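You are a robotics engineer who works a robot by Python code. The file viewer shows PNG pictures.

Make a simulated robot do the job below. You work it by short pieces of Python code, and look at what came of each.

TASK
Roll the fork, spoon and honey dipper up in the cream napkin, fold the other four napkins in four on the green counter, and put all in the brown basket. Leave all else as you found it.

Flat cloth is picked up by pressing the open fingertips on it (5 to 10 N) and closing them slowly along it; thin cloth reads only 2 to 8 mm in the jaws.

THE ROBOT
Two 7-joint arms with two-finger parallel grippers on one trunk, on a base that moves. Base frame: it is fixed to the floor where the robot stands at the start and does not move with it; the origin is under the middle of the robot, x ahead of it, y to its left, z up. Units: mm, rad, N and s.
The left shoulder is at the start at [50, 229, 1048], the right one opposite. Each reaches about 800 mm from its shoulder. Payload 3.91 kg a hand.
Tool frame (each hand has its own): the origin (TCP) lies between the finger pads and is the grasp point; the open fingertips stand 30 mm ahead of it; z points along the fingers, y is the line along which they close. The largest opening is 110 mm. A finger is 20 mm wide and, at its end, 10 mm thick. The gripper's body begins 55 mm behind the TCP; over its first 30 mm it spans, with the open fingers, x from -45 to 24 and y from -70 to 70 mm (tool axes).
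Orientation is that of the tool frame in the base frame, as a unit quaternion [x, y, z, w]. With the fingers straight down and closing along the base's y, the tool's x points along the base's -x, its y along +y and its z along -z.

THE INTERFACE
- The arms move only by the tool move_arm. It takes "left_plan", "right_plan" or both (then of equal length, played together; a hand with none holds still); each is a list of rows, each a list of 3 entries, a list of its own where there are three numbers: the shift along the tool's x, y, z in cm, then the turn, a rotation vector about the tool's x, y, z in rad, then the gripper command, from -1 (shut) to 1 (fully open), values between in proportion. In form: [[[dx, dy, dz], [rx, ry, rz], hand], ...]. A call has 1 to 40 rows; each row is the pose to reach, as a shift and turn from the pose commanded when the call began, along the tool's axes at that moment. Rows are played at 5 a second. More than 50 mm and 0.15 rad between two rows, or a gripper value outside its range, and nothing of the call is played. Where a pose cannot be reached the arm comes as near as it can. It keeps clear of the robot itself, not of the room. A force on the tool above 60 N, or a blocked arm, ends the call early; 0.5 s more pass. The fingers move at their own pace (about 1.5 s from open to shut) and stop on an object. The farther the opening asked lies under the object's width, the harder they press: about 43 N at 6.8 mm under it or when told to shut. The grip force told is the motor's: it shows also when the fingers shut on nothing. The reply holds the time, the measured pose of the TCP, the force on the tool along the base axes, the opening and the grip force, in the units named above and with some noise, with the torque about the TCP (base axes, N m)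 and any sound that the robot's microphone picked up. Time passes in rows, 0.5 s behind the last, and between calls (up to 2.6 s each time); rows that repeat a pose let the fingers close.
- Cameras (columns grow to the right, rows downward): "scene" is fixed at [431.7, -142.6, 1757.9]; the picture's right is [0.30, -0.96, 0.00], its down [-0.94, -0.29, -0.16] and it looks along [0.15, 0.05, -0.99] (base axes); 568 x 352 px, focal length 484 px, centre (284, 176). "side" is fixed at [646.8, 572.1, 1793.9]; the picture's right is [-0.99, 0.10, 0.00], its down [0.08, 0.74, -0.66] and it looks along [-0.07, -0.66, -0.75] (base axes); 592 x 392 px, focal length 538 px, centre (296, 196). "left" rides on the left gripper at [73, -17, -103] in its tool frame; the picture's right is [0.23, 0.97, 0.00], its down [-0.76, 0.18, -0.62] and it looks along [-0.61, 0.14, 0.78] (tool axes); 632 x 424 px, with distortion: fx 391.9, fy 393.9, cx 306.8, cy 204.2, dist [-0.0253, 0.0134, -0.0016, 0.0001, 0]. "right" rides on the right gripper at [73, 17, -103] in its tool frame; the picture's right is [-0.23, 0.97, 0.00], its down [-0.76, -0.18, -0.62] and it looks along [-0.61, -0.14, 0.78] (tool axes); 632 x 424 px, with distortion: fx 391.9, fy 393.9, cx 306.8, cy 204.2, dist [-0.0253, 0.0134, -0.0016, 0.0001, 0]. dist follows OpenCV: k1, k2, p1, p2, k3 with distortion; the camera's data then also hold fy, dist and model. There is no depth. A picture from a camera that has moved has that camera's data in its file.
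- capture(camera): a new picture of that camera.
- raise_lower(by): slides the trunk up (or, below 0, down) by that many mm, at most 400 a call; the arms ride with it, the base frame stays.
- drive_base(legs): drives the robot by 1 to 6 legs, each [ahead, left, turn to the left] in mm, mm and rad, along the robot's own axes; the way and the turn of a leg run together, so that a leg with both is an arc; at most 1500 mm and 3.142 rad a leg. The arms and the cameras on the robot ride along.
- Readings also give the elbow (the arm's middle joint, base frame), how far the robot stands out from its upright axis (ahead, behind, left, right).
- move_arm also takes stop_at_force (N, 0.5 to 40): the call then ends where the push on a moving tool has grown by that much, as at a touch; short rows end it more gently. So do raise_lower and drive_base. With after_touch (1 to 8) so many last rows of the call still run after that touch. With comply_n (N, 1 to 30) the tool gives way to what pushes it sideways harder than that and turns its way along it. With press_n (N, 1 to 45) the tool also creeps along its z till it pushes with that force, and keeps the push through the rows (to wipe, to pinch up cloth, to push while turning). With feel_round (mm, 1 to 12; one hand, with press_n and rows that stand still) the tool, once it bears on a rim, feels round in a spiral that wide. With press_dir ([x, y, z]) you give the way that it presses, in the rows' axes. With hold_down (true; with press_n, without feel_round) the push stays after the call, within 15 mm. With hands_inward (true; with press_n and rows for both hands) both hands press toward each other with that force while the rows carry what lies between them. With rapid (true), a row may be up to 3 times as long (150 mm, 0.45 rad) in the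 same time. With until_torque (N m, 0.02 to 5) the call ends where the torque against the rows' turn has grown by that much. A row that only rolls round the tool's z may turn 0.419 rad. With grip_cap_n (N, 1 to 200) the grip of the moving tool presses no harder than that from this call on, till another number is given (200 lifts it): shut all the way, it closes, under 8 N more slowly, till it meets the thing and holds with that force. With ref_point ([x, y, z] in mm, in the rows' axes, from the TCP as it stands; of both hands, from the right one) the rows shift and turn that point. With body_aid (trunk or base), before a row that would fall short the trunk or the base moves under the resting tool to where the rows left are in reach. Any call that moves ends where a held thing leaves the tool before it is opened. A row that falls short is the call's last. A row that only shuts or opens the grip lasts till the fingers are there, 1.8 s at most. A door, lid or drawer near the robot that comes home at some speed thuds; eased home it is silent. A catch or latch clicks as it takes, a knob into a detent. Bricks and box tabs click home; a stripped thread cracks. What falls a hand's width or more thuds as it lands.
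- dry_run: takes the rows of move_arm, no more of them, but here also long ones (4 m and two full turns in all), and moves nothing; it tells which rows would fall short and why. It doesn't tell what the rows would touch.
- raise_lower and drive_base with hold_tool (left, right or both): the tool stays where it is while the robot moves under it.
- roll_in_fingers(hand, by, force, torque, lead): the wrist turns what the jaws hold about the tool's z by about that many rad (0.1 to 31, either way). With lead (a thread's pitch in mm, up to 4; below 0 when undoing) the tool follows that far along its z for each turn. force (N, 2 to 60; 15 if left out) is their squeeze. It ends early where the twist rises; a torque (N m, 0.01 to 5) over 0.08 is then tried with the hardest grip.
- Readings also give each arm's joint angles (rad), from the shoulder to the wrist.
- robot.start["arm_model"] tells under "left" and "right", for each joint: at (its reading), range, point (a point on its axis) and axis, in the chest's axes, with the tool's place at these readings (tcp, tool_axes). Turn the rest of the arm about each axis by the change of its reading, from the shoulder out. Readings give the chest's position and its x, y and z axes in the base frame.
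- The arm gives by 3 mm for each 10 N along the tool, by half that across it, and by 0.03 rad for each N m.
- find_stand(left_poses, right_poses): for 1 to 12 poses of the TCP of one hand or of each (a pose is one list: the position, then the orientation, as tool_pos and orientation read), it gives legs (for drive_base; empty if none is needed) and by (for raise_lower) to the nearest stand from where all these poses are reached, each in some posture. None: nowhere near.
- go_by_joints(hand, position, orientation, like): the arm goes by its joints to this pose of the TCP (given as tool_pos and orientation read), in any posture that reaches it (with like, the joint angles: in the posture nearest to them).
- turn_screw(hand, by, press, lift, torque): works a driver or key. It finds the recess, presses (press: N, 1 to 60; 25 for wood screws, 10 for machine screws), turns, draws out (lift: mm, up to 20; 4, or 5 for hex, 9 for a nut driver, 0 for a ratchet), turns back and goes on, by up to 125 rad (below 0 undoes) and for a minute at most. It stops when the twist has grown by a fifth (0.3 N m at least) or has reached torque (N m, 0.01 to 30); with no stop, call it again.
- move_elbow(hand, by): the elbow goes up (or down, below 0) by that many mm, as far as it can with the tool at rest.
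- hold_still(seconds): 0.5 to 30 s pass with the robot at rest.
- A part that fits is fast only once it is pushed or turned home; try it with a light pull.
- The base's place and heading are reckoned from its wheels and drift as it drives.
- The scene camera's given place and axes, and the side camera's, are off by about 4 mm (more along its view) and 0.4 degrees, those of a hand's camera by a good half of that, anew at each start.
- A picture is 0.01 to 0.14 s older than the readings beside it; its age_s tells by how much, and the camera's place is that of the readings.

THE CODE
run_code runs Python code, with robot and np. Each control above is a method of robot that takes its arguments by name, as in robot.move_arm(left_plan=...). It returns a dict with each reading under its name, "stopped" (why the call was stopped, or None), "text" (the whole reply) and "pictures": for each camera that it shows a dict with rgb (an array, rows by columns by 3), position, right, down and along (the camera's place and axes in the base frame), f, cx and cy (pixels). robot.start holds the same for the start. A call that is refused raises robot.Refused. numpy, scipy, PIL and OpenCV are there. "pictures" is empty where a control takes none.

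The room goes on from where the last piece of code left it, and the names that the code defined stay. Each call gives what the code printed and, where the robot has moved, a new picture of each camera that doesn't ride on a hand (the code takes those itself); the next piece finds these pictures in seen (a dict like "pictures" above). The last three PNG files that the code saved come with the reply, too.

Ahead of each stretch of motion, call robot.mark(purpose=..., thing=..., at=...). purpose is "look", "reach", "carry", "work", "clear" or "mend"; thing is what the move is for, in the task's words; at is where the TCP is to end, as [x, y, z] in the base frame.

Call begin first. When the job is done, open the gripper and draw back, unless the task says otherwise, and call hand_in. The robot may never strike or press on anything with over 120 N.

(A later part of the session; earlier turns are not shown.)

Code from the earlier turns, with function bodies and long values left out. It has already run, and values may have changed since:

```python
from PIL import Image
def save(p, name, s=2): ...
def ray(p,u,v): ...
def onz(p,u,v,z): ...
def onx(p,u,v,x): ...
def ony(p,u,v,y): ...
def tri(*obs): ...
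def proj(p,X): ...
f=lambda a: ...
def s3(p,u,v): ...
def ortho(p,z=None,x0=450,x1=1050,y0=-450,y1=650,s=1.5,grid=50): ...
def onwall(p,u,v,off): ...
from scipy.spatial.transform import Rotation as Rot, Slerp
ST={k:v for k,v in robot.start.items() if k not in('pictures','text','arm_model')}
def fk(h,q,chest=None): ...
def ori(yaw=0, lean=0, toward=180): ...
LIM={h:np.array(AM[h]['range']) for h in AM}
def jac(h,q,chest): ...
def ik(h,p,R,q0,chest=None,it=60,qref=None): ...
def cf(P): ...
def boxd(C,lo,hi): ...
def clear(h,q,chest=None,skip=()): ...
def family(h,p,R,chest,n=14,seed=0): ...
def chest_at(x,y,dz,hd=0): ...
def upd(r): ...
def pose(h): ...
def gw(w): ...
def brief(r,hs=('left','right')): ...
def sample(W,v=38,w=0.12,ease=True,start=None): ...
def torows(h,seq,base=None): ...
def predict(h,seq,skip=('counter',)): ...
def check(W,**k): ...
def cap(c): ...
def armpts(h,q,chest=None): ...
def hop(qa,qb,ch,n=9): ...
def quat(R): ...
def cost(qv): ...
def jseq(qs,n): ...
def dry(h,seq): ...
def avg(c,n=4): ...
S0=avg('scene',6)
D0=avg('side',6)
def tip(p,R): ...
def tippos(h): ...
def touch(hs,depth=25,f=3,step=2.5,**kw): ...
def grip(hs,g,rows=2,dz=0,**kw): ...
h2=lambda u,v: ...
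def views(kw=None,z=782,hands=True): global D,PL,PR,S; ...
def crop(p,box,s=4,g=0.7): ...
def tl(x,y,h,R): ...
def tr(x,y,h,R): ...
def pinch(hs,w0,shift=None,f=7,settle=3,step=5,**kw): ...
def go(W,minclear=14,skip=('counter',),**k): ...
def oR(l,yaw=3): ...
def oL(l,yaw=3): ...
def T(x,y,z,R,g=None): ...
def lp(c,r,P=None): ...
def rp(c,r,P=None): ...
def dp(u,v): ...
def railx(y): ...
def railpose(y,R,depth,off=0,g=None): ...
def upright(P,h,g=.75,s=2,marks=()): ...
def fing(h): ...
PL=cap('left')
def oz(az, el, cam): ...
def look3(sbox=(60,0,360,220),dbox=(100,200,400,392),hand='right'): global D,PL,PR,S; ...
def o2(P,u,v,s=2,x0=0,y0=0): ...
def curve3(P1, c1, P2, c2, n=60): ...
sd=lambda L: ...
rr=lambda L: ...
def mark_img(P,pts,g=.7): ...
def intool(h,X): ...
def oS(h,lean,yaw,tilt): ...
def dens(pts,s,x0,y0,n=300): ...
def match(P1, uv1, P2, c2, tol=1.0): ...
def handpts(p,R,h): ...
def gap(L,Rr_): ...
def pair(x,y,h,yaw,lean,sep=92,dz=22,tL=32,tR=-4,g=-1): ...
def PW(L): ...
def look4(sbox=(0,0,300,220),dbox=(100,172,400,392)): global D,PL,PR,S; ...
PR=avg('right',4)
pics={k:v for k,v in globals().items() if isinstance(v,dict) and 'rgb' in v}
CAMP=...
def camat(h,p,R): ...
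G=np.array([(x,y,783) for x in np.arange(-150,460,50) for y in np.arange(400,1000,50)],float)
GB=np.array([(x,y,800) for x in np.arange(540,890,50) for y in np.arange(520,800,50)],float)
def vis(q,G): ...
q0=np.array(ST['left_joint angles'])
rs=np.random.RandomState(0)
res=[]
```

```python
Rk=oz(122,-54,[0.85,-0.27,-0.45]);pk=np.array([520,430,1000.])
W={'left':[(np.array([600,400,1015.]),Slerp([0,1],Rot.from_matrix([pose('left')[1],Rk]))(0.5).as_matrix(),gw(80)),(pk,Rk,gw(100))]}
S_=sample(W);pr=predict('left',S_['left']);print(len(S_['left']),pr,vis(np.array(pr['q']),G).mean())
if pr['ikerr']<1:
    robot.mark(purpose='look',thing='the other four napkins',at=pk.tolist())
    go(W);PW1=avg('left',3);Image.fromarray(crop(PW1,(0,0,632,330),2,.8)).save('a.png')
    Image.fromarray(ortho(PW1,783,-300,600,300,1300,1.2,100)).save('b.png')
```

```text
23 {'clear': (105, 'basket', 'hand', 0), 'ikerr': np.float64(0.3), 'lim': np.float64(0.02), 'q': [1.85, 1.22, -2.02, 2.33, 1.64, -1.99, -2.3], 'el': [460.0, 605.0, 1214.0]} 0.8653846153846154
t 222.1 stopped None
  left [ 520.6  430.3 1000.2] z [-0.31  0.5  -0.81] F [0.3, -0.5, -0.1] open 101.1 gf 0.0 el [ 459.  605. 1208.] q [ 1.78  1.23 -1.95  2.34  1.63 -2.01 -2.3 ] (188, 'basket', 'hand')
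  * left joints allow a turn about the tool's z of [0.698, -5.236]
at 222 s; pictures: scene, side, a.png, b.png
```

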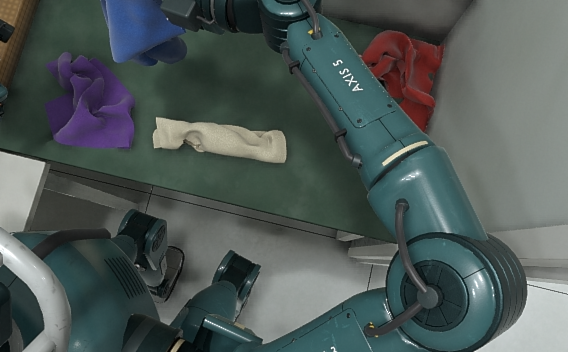

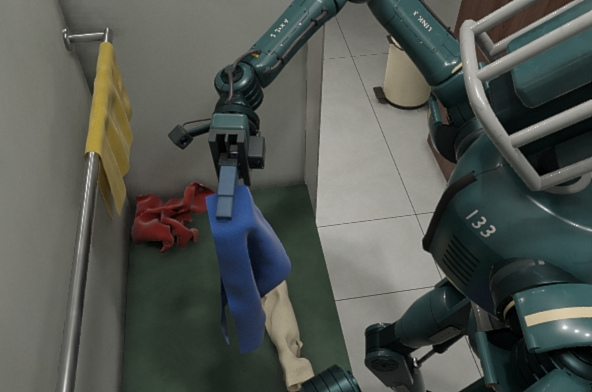

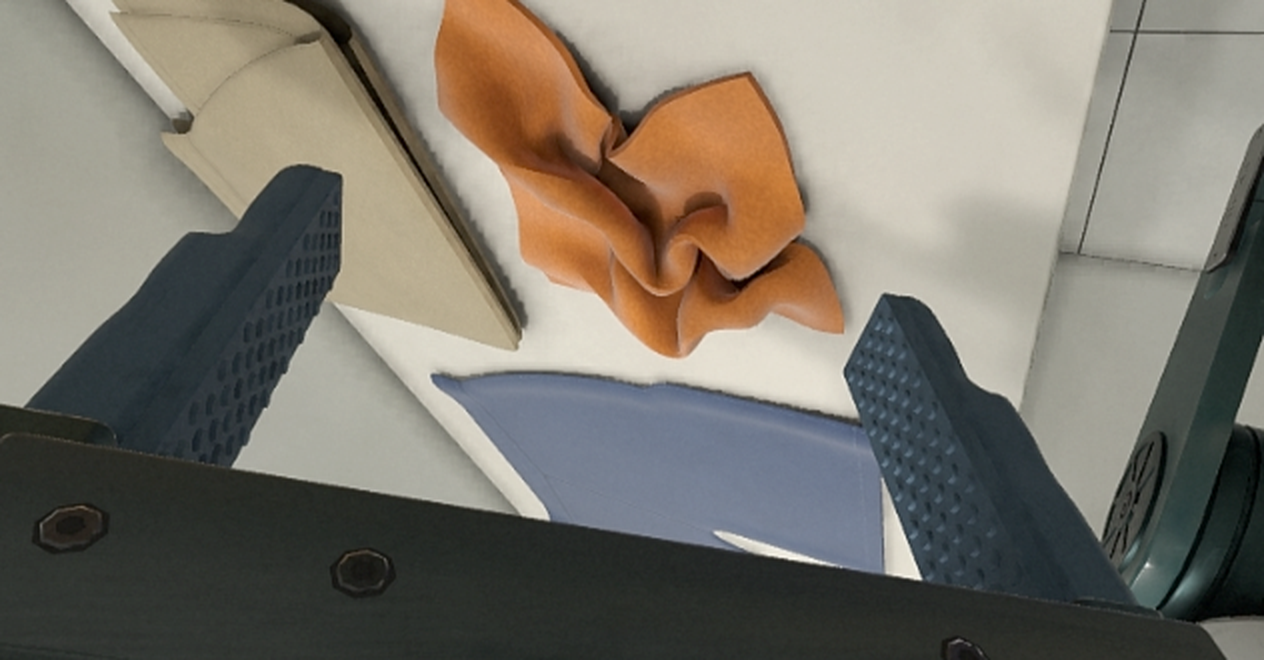

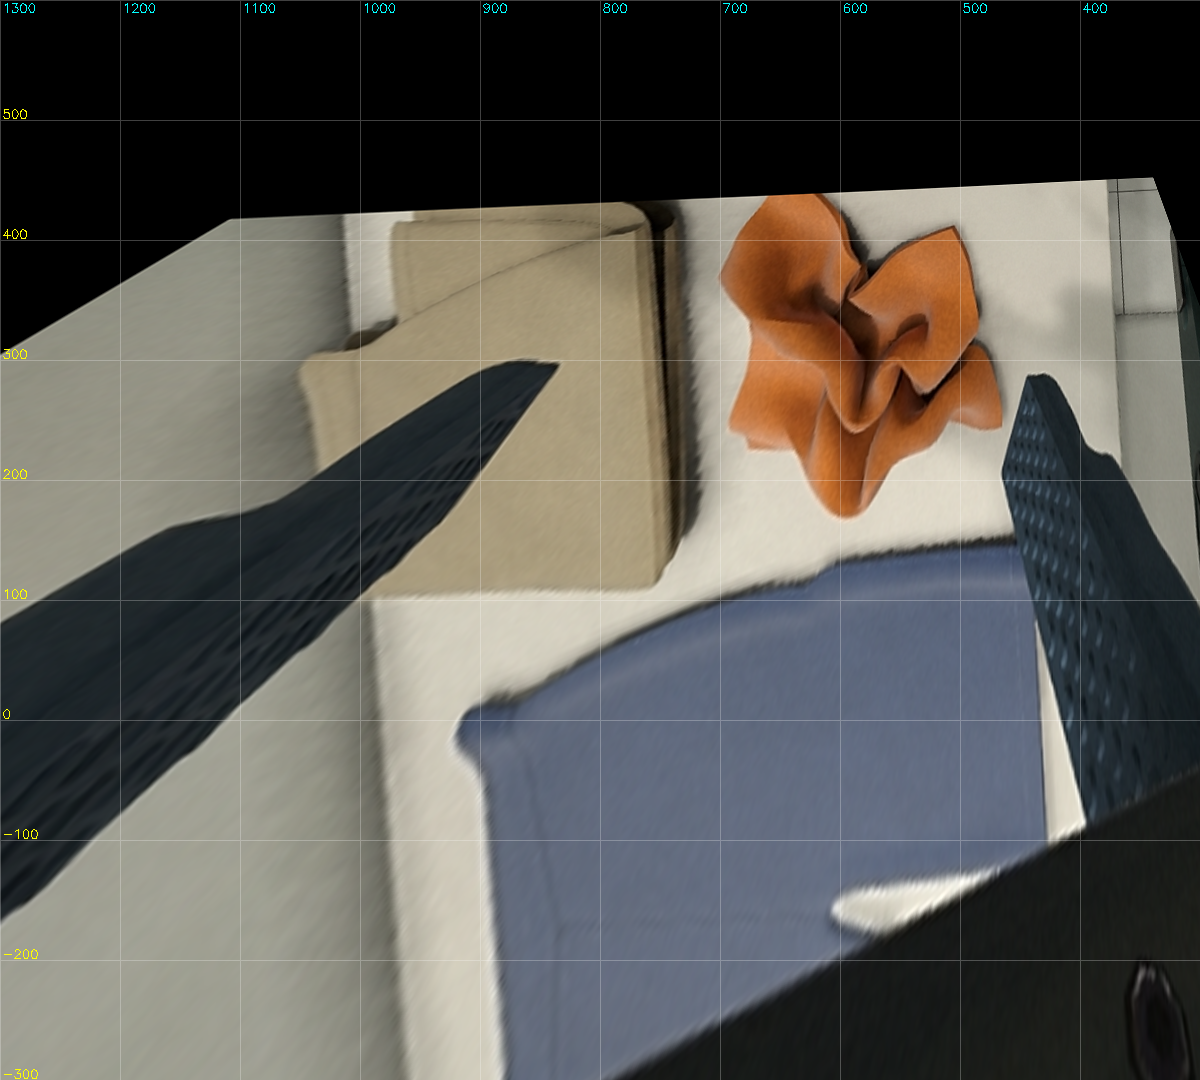

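```python
PLa=PL
D=avg('side',8);S=avg('scene',6)
Image.fromarray(crop(D,(190,170,310,370),5,.6)).save('a.png')
Image.fromarray(crop(PLa,(170,140,300,270),7,.55)).save('b.png')
Image.fromarray(np.concatenate([crop(S,(85,0,205,80),7,.6),crop(PW1,(290,20,410,100),7,.8)],0)).save('c.png')
```

```text
at 222 s; pictures: a.png, b.png, c.png
```

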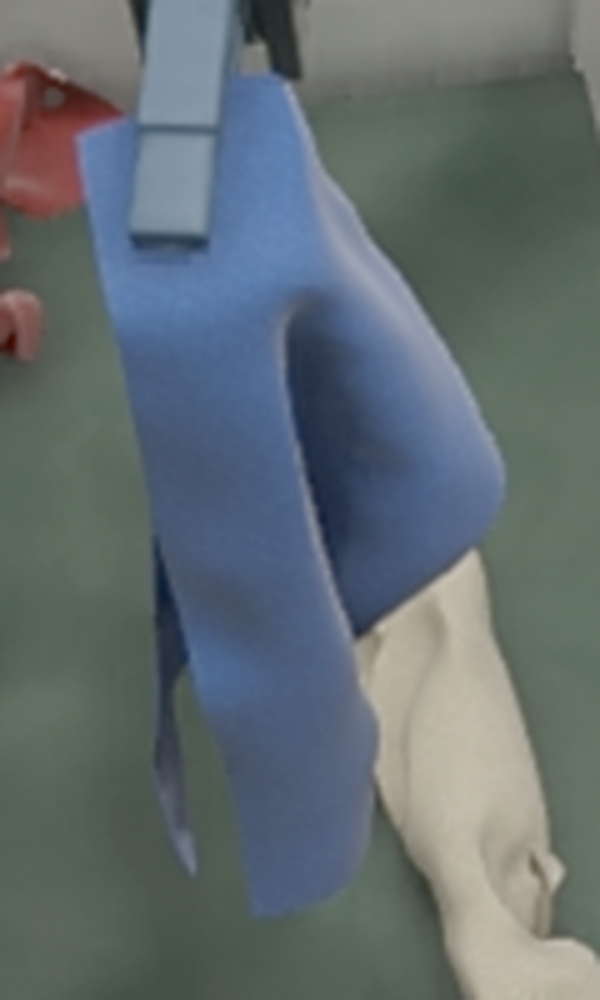

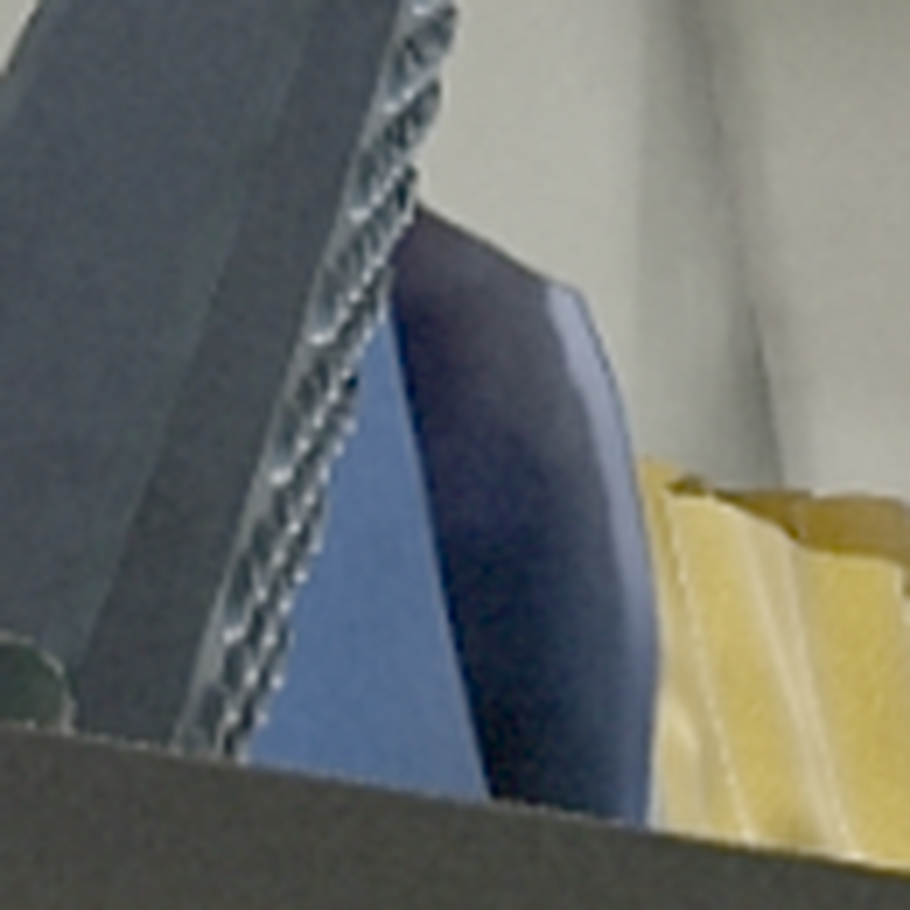

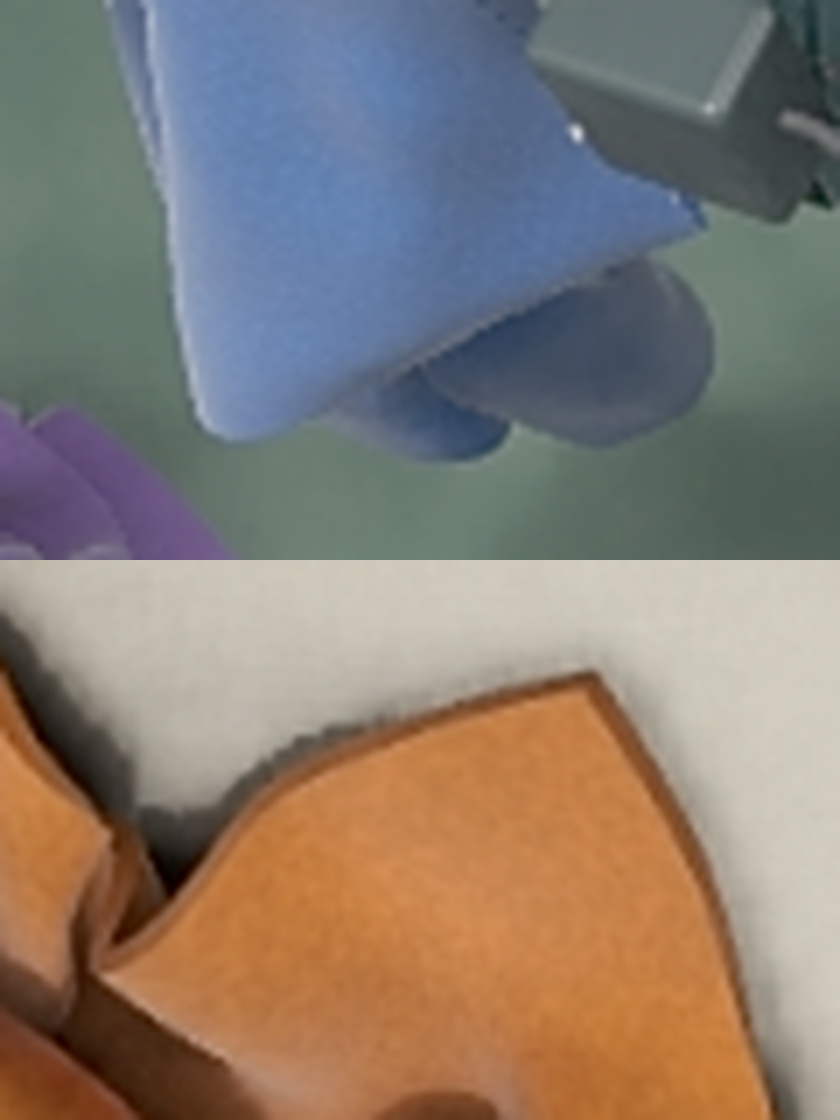

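```python
print('c2',tri(o2(D,195,878,5,190,170),o2(PLa,572,288,7,170,140)))
e1=dens([(380,250),(395,310),(440,560),(490,800)],7,170,140)
for uv in dens([(255,918),(240,830),(225,750),(190,660),(160,540)],5,190,170,7): print('e1',match(D,uv,PLa,e1))
e2=dens([(572,288),(620,400),(650,530),(660,660),(650,820)],7,170,140)
for uv in dens([(195,878),(170,820),(155,760),(158,650),(157,550)],5,190,170,7): print('e2',match(D,uv,PLa,e2))
for z in (960,980,1000): print(z,[onz(*o2(D,u,v,5,190,170),z).round().tolist() for u,v in [(255,918),(310,908),(355,885),(378,780)]],[onz(*o2(S,u,v,7,85,0),z).round().tolist() for u,v in [(340,420),(450,462),(505,430),(510,420),(600,445),(710,380),(690,290)]])
```

```text
c2 (array([ 711. ,  191.1, 1030.8]), [1.1, 1.1])
e1 ('near', np.float64(4.1), [690.9, 200.3, 1021.2])
e1 ('near', np.float64(0.9), [695.0, 180.1, 1022.8])
e1 [[696.0, 173.1, 1051.0]]
e1 [[699.3, 159.8, 1066.1]]
e1 [[706.8, 134.7, 1060.1]]
e1 [[711.8, 116.5, 1067.7]]
e1 [[712.9, 110.7, 1095.3]]
e2 [[706.8, 209.9, 1069.2]]
e2 [[712.8, 194.3, 1071.4]]
e2 [[716.1, 181.5, 1080.7]]
e2 [[715.5, 172.2, 1096.4]]
e2 ('near', np.float64(-6.0), [716.2, 158.8, 1103.0])
e2 ('near', np.float64(-12.2), [718.1, 143.9, 1107.7])
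e2 ('near', np.float64(-17.6), [720.5, 128.7, 1112.5])
960 [[696.0, 172.0, 960.0], [678.0, 170.0, 960.0], [663.0, 163.0, 960.0], [653.0, 126.0, 960.0]] [[672.0, 206.0, 960.0], [669.0, 177.0, 960.0], [681.0, 166.0, 960.0], [684.0, 166.0, 960.0], [685.0, 143.0, 960.0], [709.0, 122.0, 960.0], [730.0, 135.0, 960.0]]
980 [[695.0, 181.0, 980.0], [678.0, 180.0, 980.0], [663.0, 173.0, 980.0], [653.0, 137.0, 980.0]] [[666.0, 198.0, 980.0], [663.0, 169.0, 980.0], [675.0, 159.0, 980.0], [678.0, 158.0, 980.0], [678.0, 135.0, 980.0], [702.0, 115.0, 980.0], [722.0, 128.0, 980.0]]
1000 [[694.0, 191.0, 1000.0], [677.0, 189.0, 1000.0], [662.0, 183.0, 1000.0], [653.0, 147.0, 1000.0]] [[660.0, 189.0, 1000.0], [658.0, 161.0, 1000.0], [669.0, 151.0, 1000.0], [672.0, 151.0, 1000.0], [672.0, 128.0, 1000.0], [695.0, 109.0, 1000.0], [715.0, 121.0, 1000.0]]
at 222 s; pictures: none, as the robot has not moved
```

```python
C2=np.array([711,191,1031.])
for l,yw,t in [(0,20,62),(5,15,62),(10,12,60),(0,10,60),(0,25,68)]:
    R=oS('left',l,yw,t);tp=C2+R[:,2]*22-R[:,0]*9
    W={'left':[(np.array([600,390,1030.]),Slerp([0,1],Rot.from_matrix([pose('left')[1],R]))(0.55).as_matrix(),gw(60)),T(*(tp-R[:,2]*75),R,gw(26)),T(*tp,R,gw(26))]}
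    S_=sample(W);print((l,yw,t),R[:,2].round(2),len(S_['left']),predict('left',S_['left']))
```

```text
(0, 20, 62) [ 0.3  -0.83 -0.47] 25 {'clear': (134, 'rail', 'fore', 10), 'ikerr': np.float64(0.2), 'lim': np.float64(0.02), 'q': [1.76, 1.13, -2.0, 2.04, 2.17, -0.29, -0.72], 'el': [485.0, 588.0, 1210.0]}
(5, 15, 62) [ 0.27 -0.84 -0.47] 24 {'clear': (134, 'rail', 'fore', 10), 'ikerr': np.float64(0.2), 'lim': np.float64(0.02), 'q': [1.73, 1.13, -1.96, 2.02, 2.28, -0.34, -0.94], 'el': [486.0, 588.0, 1207.0]}
(10, 12, 60) [ 0.26 -0.83 -0.49] 24 {'clear': (136, 'rail', 'fore', 10), 'ikerr': np.float64(0.1), 'lim': np.float64(0.02), 'q': [1.74, 1.12, -1.96, 2.02, 2.19, -0.36, -0.95], 'el': [487.0, 587.0, 1208.0]}
(0, 10, 60) [ 0.15 -0.85 -0.5 ] 24 {'clear': (121, 'rail', 'fore', 15), 'ikerr': np.float64(0.2), 'lim': np.float64(0.02), 'q': [1.72, 1.09, -1.92, 1.93, 2.44, -0.51, -1.05], 'el': [495.0, 581.0, 1207.0]}
(0, 25, 68) [ 0.39 -0.84 -0.37] 26 {'clear': (138, 'rail', 'fore', 9), 'ikerr': np.float64(0.2), 'lim': np.float64(0.02), 'q': [1.76, 1.16, -2.06, 2.1, 2.22, -0.1, -0.77], 'el': [478.0, 593.0, 1207.0]}
at 222 s; pictures: none, as the robot has not moved
```

```python
RC=oS('left',0,15,62);tp=C2+RC[:,2]*22-RC[:,0]*9
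robot.mark(purpose='reach',thing='blue napkin',at=tip(tp,RC).tolist())
W={'left':[(np.array([600,390,1030.]),Slerp([0,1],Rot.from_matrix([pose('left')[1],RC]))(0.55).as_matrix(),gw(60)),T(*(tp-RC[:,2]*62),RC,gw(26))]}
go(W);
PL=avg('left',3);D=avg('side',5)
Image.fromarray(crop(PL,(130,0,480,280),4,.6)).save('a.png');Image.fromarray(crop(D,(190,270,310,392),6,.6)).save('b.png')
print((proj(PL,[C2])-[130,0])*4)
```

```text
t 227.2 stopped None
  left [ 696.2  247.  1072.2] z [ 0.23 -0.85 -0.47] F [-2.1, 1.8, 0.6] open 27.0 gf 0.0 el [ 439.  616. 1202.] q [ 1.78  1.31 -1.9   2.03  2.41 -0.57 -1.  ] (147, 'rail', 'hand')
  * left joints allow a turn about the tool's z of [2.094, -4.363]
[[728.32795787 322.5301441 ]]
at 227 s; pictures: scene, side, a.png, b.png
```

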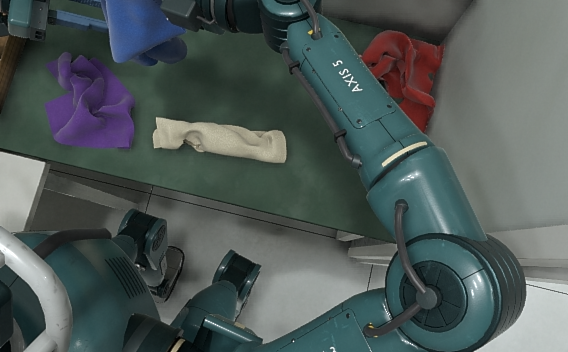

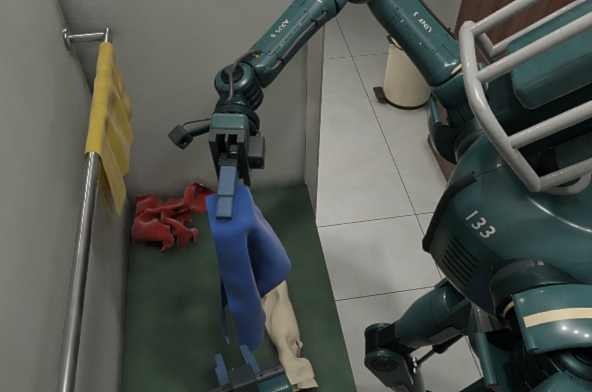

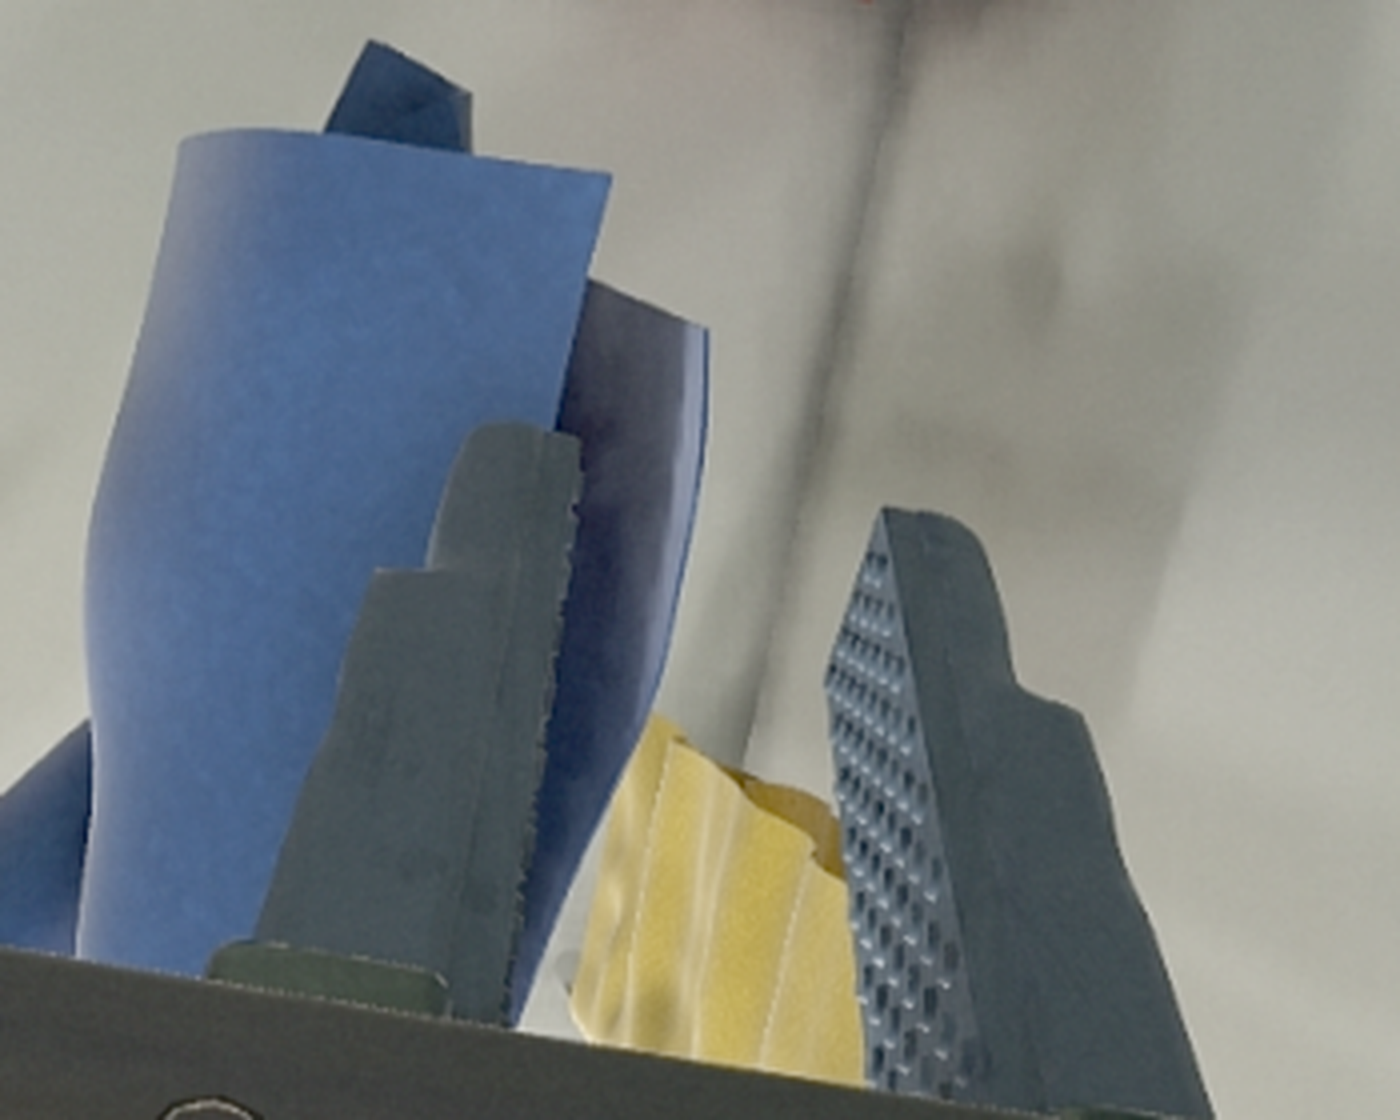

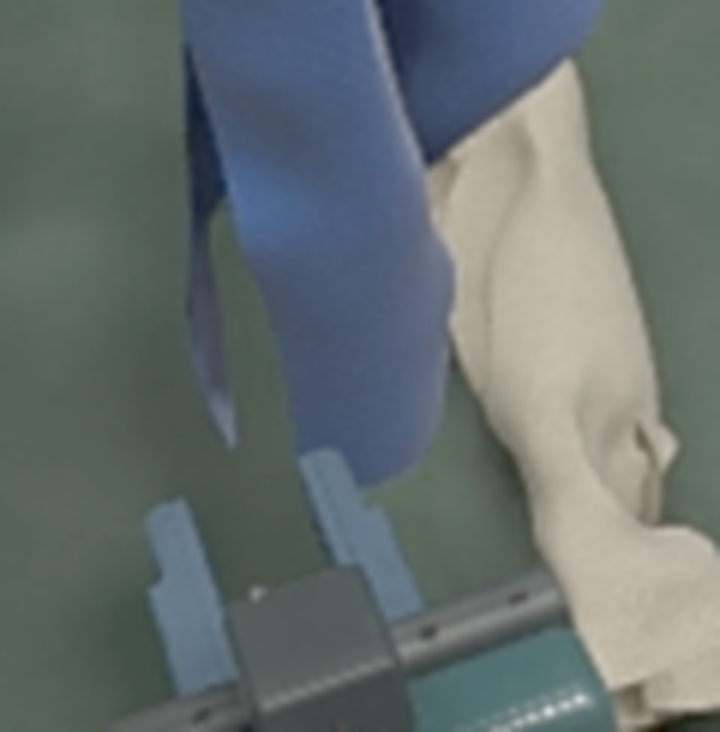

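```python
c2,e=tri(o2(D,234,450,6,190,270),o2(PL,708,328,4,130,0));print('c2',c2,e,tri(o2(PLa,572,288,7,170,140),o2(PL,708,328,4,130,0)))
c1,e=tri((D,240.6,353.2),o2(PL,611,174,4,130,0));print('c1',c1,e)
print('in tool',intool('left',c2),intool('left',c1))
e1=dens([(611,174),(588,280),(556,430),(520,600)],4,130,0)
for uv in dens([(255,918),(240,830),(225,750),(190,660),(160,540)],5,190,170,7):
    m=match(D,uv,PL,e1);X=np.array(m[-1]);print('e1',m,intool('left',X))
e2=dens([(708,328),(705,460),(685,590),(655,710),(590,840),(520,1000)],4,130,0)
for uv in dens([(195,878),(170,820),(155,760),(158,650),(157,550)],5,190,170,7):
    m=match(D,uv,PL,e2);X=np.array(m[-1]);print('e2',m,intool('left',X))
```

```text
c2 [ 709.4  190.  1031.8] [0.5, 0.5] (array([ 712.2,  185.8, 1031.2]), [1.7, 1.7])
c1 [ 692.3  200.7 1021.1] [0.6, 0.6]
in tool [ 8. -2. 71.] [ 25. -16.  63.]
e1 ('near', np.float64(1.2), [692.3, 200.7, 1021.1]) [ 25. -16.  63.]
e1 [[694.4, 188.0, 1038.1]] [  4. -17.  66.]
e1 ('near', np.float64(-0.4), [695.2, 181.3, 1066.2]) [-24. -18.  59.]
e1 ('near', np.float64(-1.7), [700.0, 160.9, 1067.5]) [-35. -18.  77.]
e1 ('near', np.float64(-0.3), [706.3, 139.9, 1068.8]) [-47. -18.  95.]
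e1 ('near', np.float64(-0.7), [711.9, 118.2, 1070.1]) [-58. -18. 115.]
e1 ('near', np.float64(-3.2), [716.6, 95.6, 1071.6]) [-70. -19. 134.]
e2 ('near', np.float64(0.2), [708.5, 198.8, 1047.1]) [-1. -0. 56.]
e2 ('near', np.float64(0.1), [715.0, 181.1, 1046.3]) [-9.  1. 73.]
e2 [[716.9, 177.1, 1072.6]] [-34.   2.  64.]
e2 [[716.1, 168.6, 1090.1]] [-54.  -1.  63.]
e2 [[712.6, 162.6, 1111.1]] [-74.  -6.  58.]
e2 ('near', np.float64(-2.9), [712.1, 152.9, 1124.7]) [-91.  -9.  60.]
e2 ('near', np.float64(-7.8), [714.2, 138.0, 1129.6]) [-102.  -11.   70.]
at 227 s; pictures: none, as the robot has not moved
```

```python
C2=np.array([710,189,1031.6]);C1=c1
for l,yw,t in [(0,-12,62),(0,-5,62),(0,-12,55),(0,-20,55)]:
    R=oS('left',l,yw,t);tp=C2+R[:,2]*20-R[:,0]*6+R[:,1]*4
    W={'left':[T(*(tp-R[:,2]*40),R,gw(20)),T(*tp,R,gw(20))]}
    S_=sample(W,v=15);print((l,yw,t),R[:,2].round(2),len(S_['left']),predict('left',S_['left']),((C1-tp)@R).round(),((C2-tp)@R).round())
```

```text
(0, -12, 62) [-0.18 -0.86 -0.47] 9 {'clear': (104, 'rail', 'fore', 4), 'ikerr': np.float64(0.1), 'lim': np.float64(0.17), 'q': [1.59, 0.96, -1.78, 1.62, 2.68, -0.97, -1.47], 'el': [528.0, 552.0, 1189.0]} [ 19. -24. -22.] [  6.  -4. -20.]
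(0, -5, 62) [-0.08 -0.88 -0.47] 8 {'clear': (118, 'rail', 'fore', 3), 'ikerr': np.float64(0.0), 'lim': np.float64(0.2), 'q': [1.61, 1.01, -1.8, 1.72, 2.65, -0.83, -1.39], 'el': [515.0, 565.0, 1191.0]} [ 20. -23. -24.] [  6.  -4. -20.]
(0, -12, 55) [-0.17 -0.8  -0.57] 9 {'clear': (86, 'rail', 'fore', 4), 'ikerr': np.float64(0.1), 'lim': np.float64(0.28), 'q': [1.67, 0.94, -1.82, 1.65, 2.57, -0.97, -1.35], 'el': [531.0, 548.0, 1203.0]} [ 19. -24. -20.] [  6.  -4. -20.]
(0, -20, 55) [-0.28 -0.77 -0.57] 10 {'clear': (73, 'rail', 'fore', 5), 'ikerr': np.float64(0.1), 'lim': np.float64(0.24), 'q': [1.65, 0.87, -1.8, 1.54, 2.6, -1.12, -1.46], 'el': [545.0, 533.0, 1201.0]} [ 17. -25. -18.] [  6.  -4. -20.]
at 227 s; pictures: none, as the robot has not moved
```

```python
RC=oS('left',0,-12,60);tp=C2+RC[:,2]*20-RC[:,0]*5+RC[:,1]*3
robot.mark(purpose='reach',thing='blue napkin',at=tip(tp,RC).tolist())
go({'left':[T(*(tp-RC[:,2]*36),RC,gw(18)),T(*tp,RC,gw(18))]},v=[20,12],grip_cap_n=200);
PL=avg('left',2);a=crop(PL,(130,0,480,280),3,.6)
Image.fromarray(a).save('a.png')
D=avg('side',4);Image.fromarray(crop(D,(170,270,310,392),6,.6)).save('b.png')
```

```text
t 229.3 stopped None
  left [ 715.4  194.4 1040.5] z [-0.17 -0.85 -0.5 ] F [-1.2, 1.3, 0.6] open 18.0 gf 0.1 el [ 526.  554. 1177.] q [ 1.52  0.96 -1.67  1.63  2.56 -0.99 -1.38] (118, 'back', 'hand')
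  * left joints allow a turn about the tool's z of [1.745, -4.538]
at 229 s; pictures: scene, side, a.png, b.png
```

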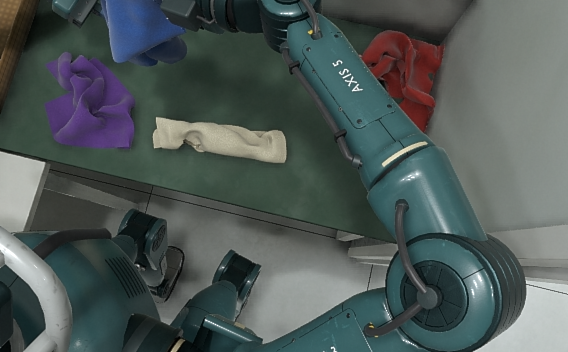

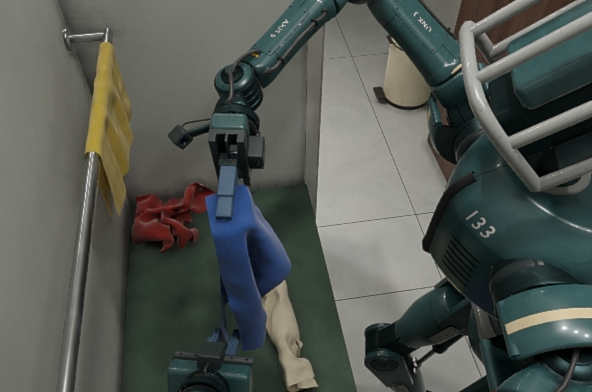

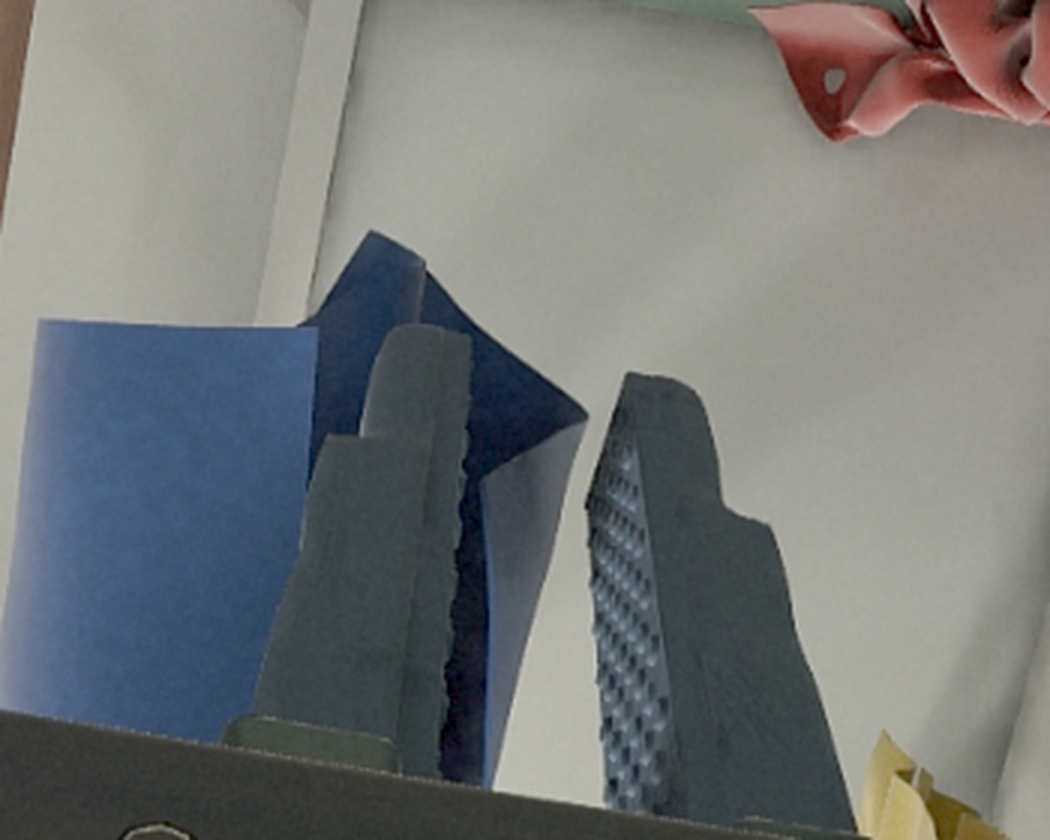

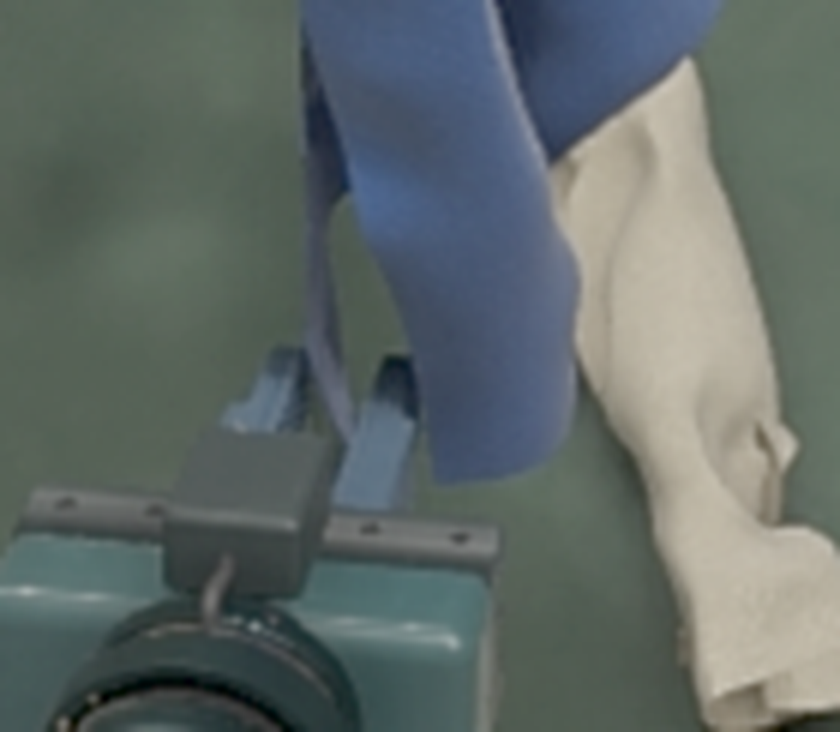

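```python
grip('left',-1,rows=2,grip_cap_n=200)
RLh=oS('left',22,5,8)
for (xr,yr,zr,l,yw,t) in [(700,-40,960,15,0,55),(690,-30,960,25,-10,55),(690,-30,960,30,0,45)]:
    RRp=oS('right',l,yw,t)
    W={'left':[T(715,215,1090,oS('left',8,-5,42),-1),T(715,200,1195,oS('left',20,3,14),-1),T(715,195,1215,RLh,-1)],
       'right':[T(695,70,1170,Slerp([0,1],Rot.from_matrix([pose('right')[1],RRp]))(0.45).as_matrix(),-1),T(700,40,1010,Slerp([0,1],Rot.from_matrix([pose('right')[1],RRp]))(0.9).as_matrix(),-1),T(xr,yr,zr,RRp,gw(40))]}
    S_=sample(W);print(len(S_['left']),predict('left',S_['left']),predict('right',S_['right']),min(gap(a,b) for a,b in zip(S_['left'],S_['right'])))
```

```text
t 230.3 stopped None
  left [ 715.3  194.4 1040.4] z [-0.17 -0.85 -0.5 ] F [-1.2, 1.2, 0.6] open 1.6 gf 43.3 el [ 526.  554. 1177.] q [ 1.52  0.96 -1.67  1.63  2.56 -0.99 -1.38] (118, 'back', 'hand')
  * left_mean force [-1.23, 1.26, 0.56]
  * right_mean force [0.15, 2.53, 1.5]
  * left joints allow a turn about the tool's z of [1.745, -4.538]
14 {'clear': (78, 'rail', 'hand', 7), 'ikerr': np.float64(0.1), 'lim': np.float64(0.33), 'q': [2.36, 0.67, -1.82, 1.78, 1.89, -1.46, -0.31], 'el': [510.0, 489.0, 1365.0]} {'clear': (-20, 'frame', 'upper', 13), 'ikerr': np.float64(0.1), 'lim': np.float64(0.02), 'q': [1.97, 0.67, -2.55, 1.65, 0.25, 0.66, 0.83], 'el': [461.0, -330.0, 1271.0]} 200.7
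14 {'clear': (78, 'rail', 'hand', 7), 'ikerr': np.float64(0.0), 'lim': np.float64(0.33), 'q': [2.36, 0.67, -1.82, 1.78, 1.89, -1.46, -0.31], 'el': [510.0, 489.0, 1365.0]} {'clear': (-14, 'frame', 'upper', 11), 'ikerr': np.float64(0.5), 'lim': np.float64(0.02), 'q': [2.0, 0.77, -2.55, 1.92, 0.65, 0.28, 0.34], 'el': [437.0, -352.0, 1269.0]} 203.2
13 {'clear': (78, 'rail', 'hand', 6), 'ikerr': np.float64(0.1), 'lim': np.float64(0.34), 'q': [2.36, 0.67, -1.82, 1.78, 1.89, -1.46, -0.31], 'el': [509.0, 489.0, 1365.0]} {'clear': (-12, 'frame', 'upper', 11), 'ikerr': np.float64(7.1), 'lim': np.float64(0.02), 'q': [2.06, 0.73, -2.55, 1.93, 0.28, 0.22, 0.6], 'el': [441.0, -342.0, 1286.0]} 192.1
at 230 s; pictures: scene, side
```

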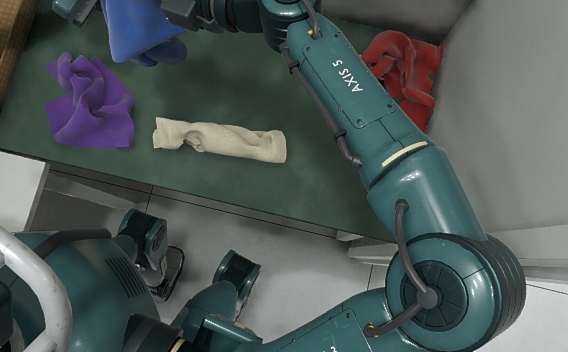

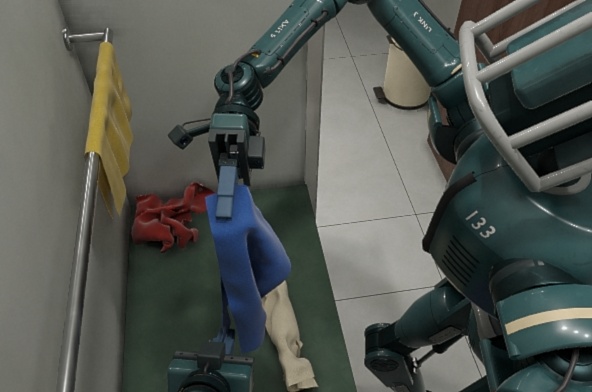

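```python
def mid(Ra,Rb,f): return Slerp([0,1],Rot.from_matrix([Ra,Rb]))(f).as_matrix()
for (xr,yr,zr,l,yw,t) in [(740,70,960,15,0,55),(740,70,960,25,-5,45),(760,70,960,20,0,50),(740,90,960,30,0,40),(720,90,960,15,0,45)]:
    RRp=oS('right',l,yw,t);Rr=pose('right')[1]
    W={'left':[T(725,260,1090,oS('left',8,-5,42),-1),T(735,290,1195,oS('left',20,3,14),-1),T(735,295,1215,RLh,-1)],
       'right':[T(720,130,1170,mid(Rr,RRp,.45),-1),T(xr,140,1010,mid(Rr,RRp,.9),-1),T(xr,yr,zr,RRp,gw(40))]}
    S_=sample(W);print((xr,yr,zr,l,yw,t),len(S_['left']),predict('left',S_['left'])['clear'],predict('right',S_['right']),min(gap(a,b) for a,b in zip(S_['left'],S_['right'])))
```

```text
(740, 70, 960, 15, 0, 55) 14 (58, 'rail', 'hand', 9) {'clear': (39, 'frame', 'upper', 0), 'ikerr': np.float64(0.1), 'lim': np.float64(0.02), 'q': [1.94, 0.31, -2.55, 1.51, 0.61, 0.58, 0.74], 'el': [521.0, -237.0, 1281.0]} 190.0
(740, 70, 960, 25, -5, 45) 14 (58, 'rail', 'hand', 9) {'clear': (38, 'frame', 'upper', 0), 'ikerr': np.float64(0.2), 'lim': np.float64(0.02), 'q': [2.05, 0.3, -2.55, 1.74, 1.05, 0.19, 0.28], 'el': [510.0, -232.0, 1312.0]} 179.7
(760, 70, 960, 20, 0, 50) 14 (58, 'rail', 'hand', 9) {'clear': (38, 'frame', 'upper', 0), 'ikerr': np.float64(0.1), 'lim': np.float64(0.02), 'q': [1.96, 0.27, -2.55, 1.5, 0.59, 0.49, 0.73], 'el': [522.0, -226.0, 1288.0]} 185.0
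(740, 90, 960, 30, 0, 40) 13 (57, 'rail', 'hand', 8) {'clear': (38, 'frame', 'upper', 0), 'ikerr': np.float64(0.0), 'lim': np.float64(0.11), 'q': [2.02, 0.28, -2.46, 1.75, 1.05, 0.05, 0.17], 'el': [515.0, -226.0, 1306.0]} 174.2
(720, 90, 960, 15, 0, 45) 14 (57, 'rail', 'hand', 9) {'clear': (39, 'frame', 'upper', 0), 'ikerr': np.float64(0.7), 'lim': np.float64(0.02), 'q': [2.06, 0.23, -2.55, 1.66, 0.51, 0.37, 0.93], 'el': [516.0, -212.0, 1315.0]} 178.5
at 230 s; pictures: none, as the robot has not moved
```

```python
RRp=oS('right',26,0,44);Rr=pose('right')[1]
W={'left':[T(720,255,1090,oS('left',8,-5,42),-1),T(722,280,1195,oS('left',20,3,14),-1),T(722,283,1212,RLh,-1),T(722,283,1218,RLh,-1)],
   'right':[T(715,135,1170,mid(Rr,RRp,.45),-1),T(735,160,1015,mid(Rr,RRp,.95),-1),T(735,155,1000,RRp,gw(30)),T(730,85,985,RRp,gw(36))]}
S_=sample(W,v=[32,32,8,25]);print(predict('left',S_['left']),predict('right',S_['right']))
print([round(np.linalg.norm((a[0]+30*a[1][:,2])-(b[0]+30*b[1][:,2]))) for a,b in zip(S_['left'],S_['right'])])
robot.mark(purpose='mend',thing='blue napkin',at=W['left'][-1][0].tolist())
go(W,v=[32,32,8,25]);look4()
```

```text
{'clear': (68, 'rail', 'hand', 7), 'ikerr': np.float64(0.0), 'lim': np.float64(0.33), 'q': [2.31, 0.91, -1.75, 1.82, 1.83, -1.57, -0.48], 'el': [486.0, 548.0, 1325.0]} {'clear': (38, 'frame', 'upper', 0), 'ikerr': np.float64(1.1), 'lim': np.float64(0.02), 'q': [2.12, 0.26, -2.55, 1.76, 0.86, 0.23, 0.47], 'el': [504.0, -221.0, 1333.0]}
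[220, 203, 185, 167, 150, 133, 122, 134, 165, 199, 221, 236, 248, 260, 280, 297, 306]
t 234.4 stopped None
  left [ 709.8  286.3 1245.4] z [ 0.38 -0.11 -0.92] F [-0.9, 0.6, 0.2] open 1.6 gf 42.9 el [ 488.  548. 1323.] q [ 2.3   0.91 -1.73  1.82  1.82 -1.57 -0.48] (84, 'rail', 'hand')
  right [ 720.7   63.6 1004.9] z [ 0.32  0.69 -0.65] F [0.4, 2.4, 1.6] open 35.3 gf 0.1 el [ 503. -218. 1336.] q [ 2.13  0.26 -2.56  1.76  0.9   0.24  0.44] (82, 'part', 'upper')
  * left joints allow a turn about the tool's z of [2.443, -3.491]
  * right joints allow a turn about the tool's z of [2.618, -5.236]
at 236 s; pictures: scene, side, a.png, b.png
```

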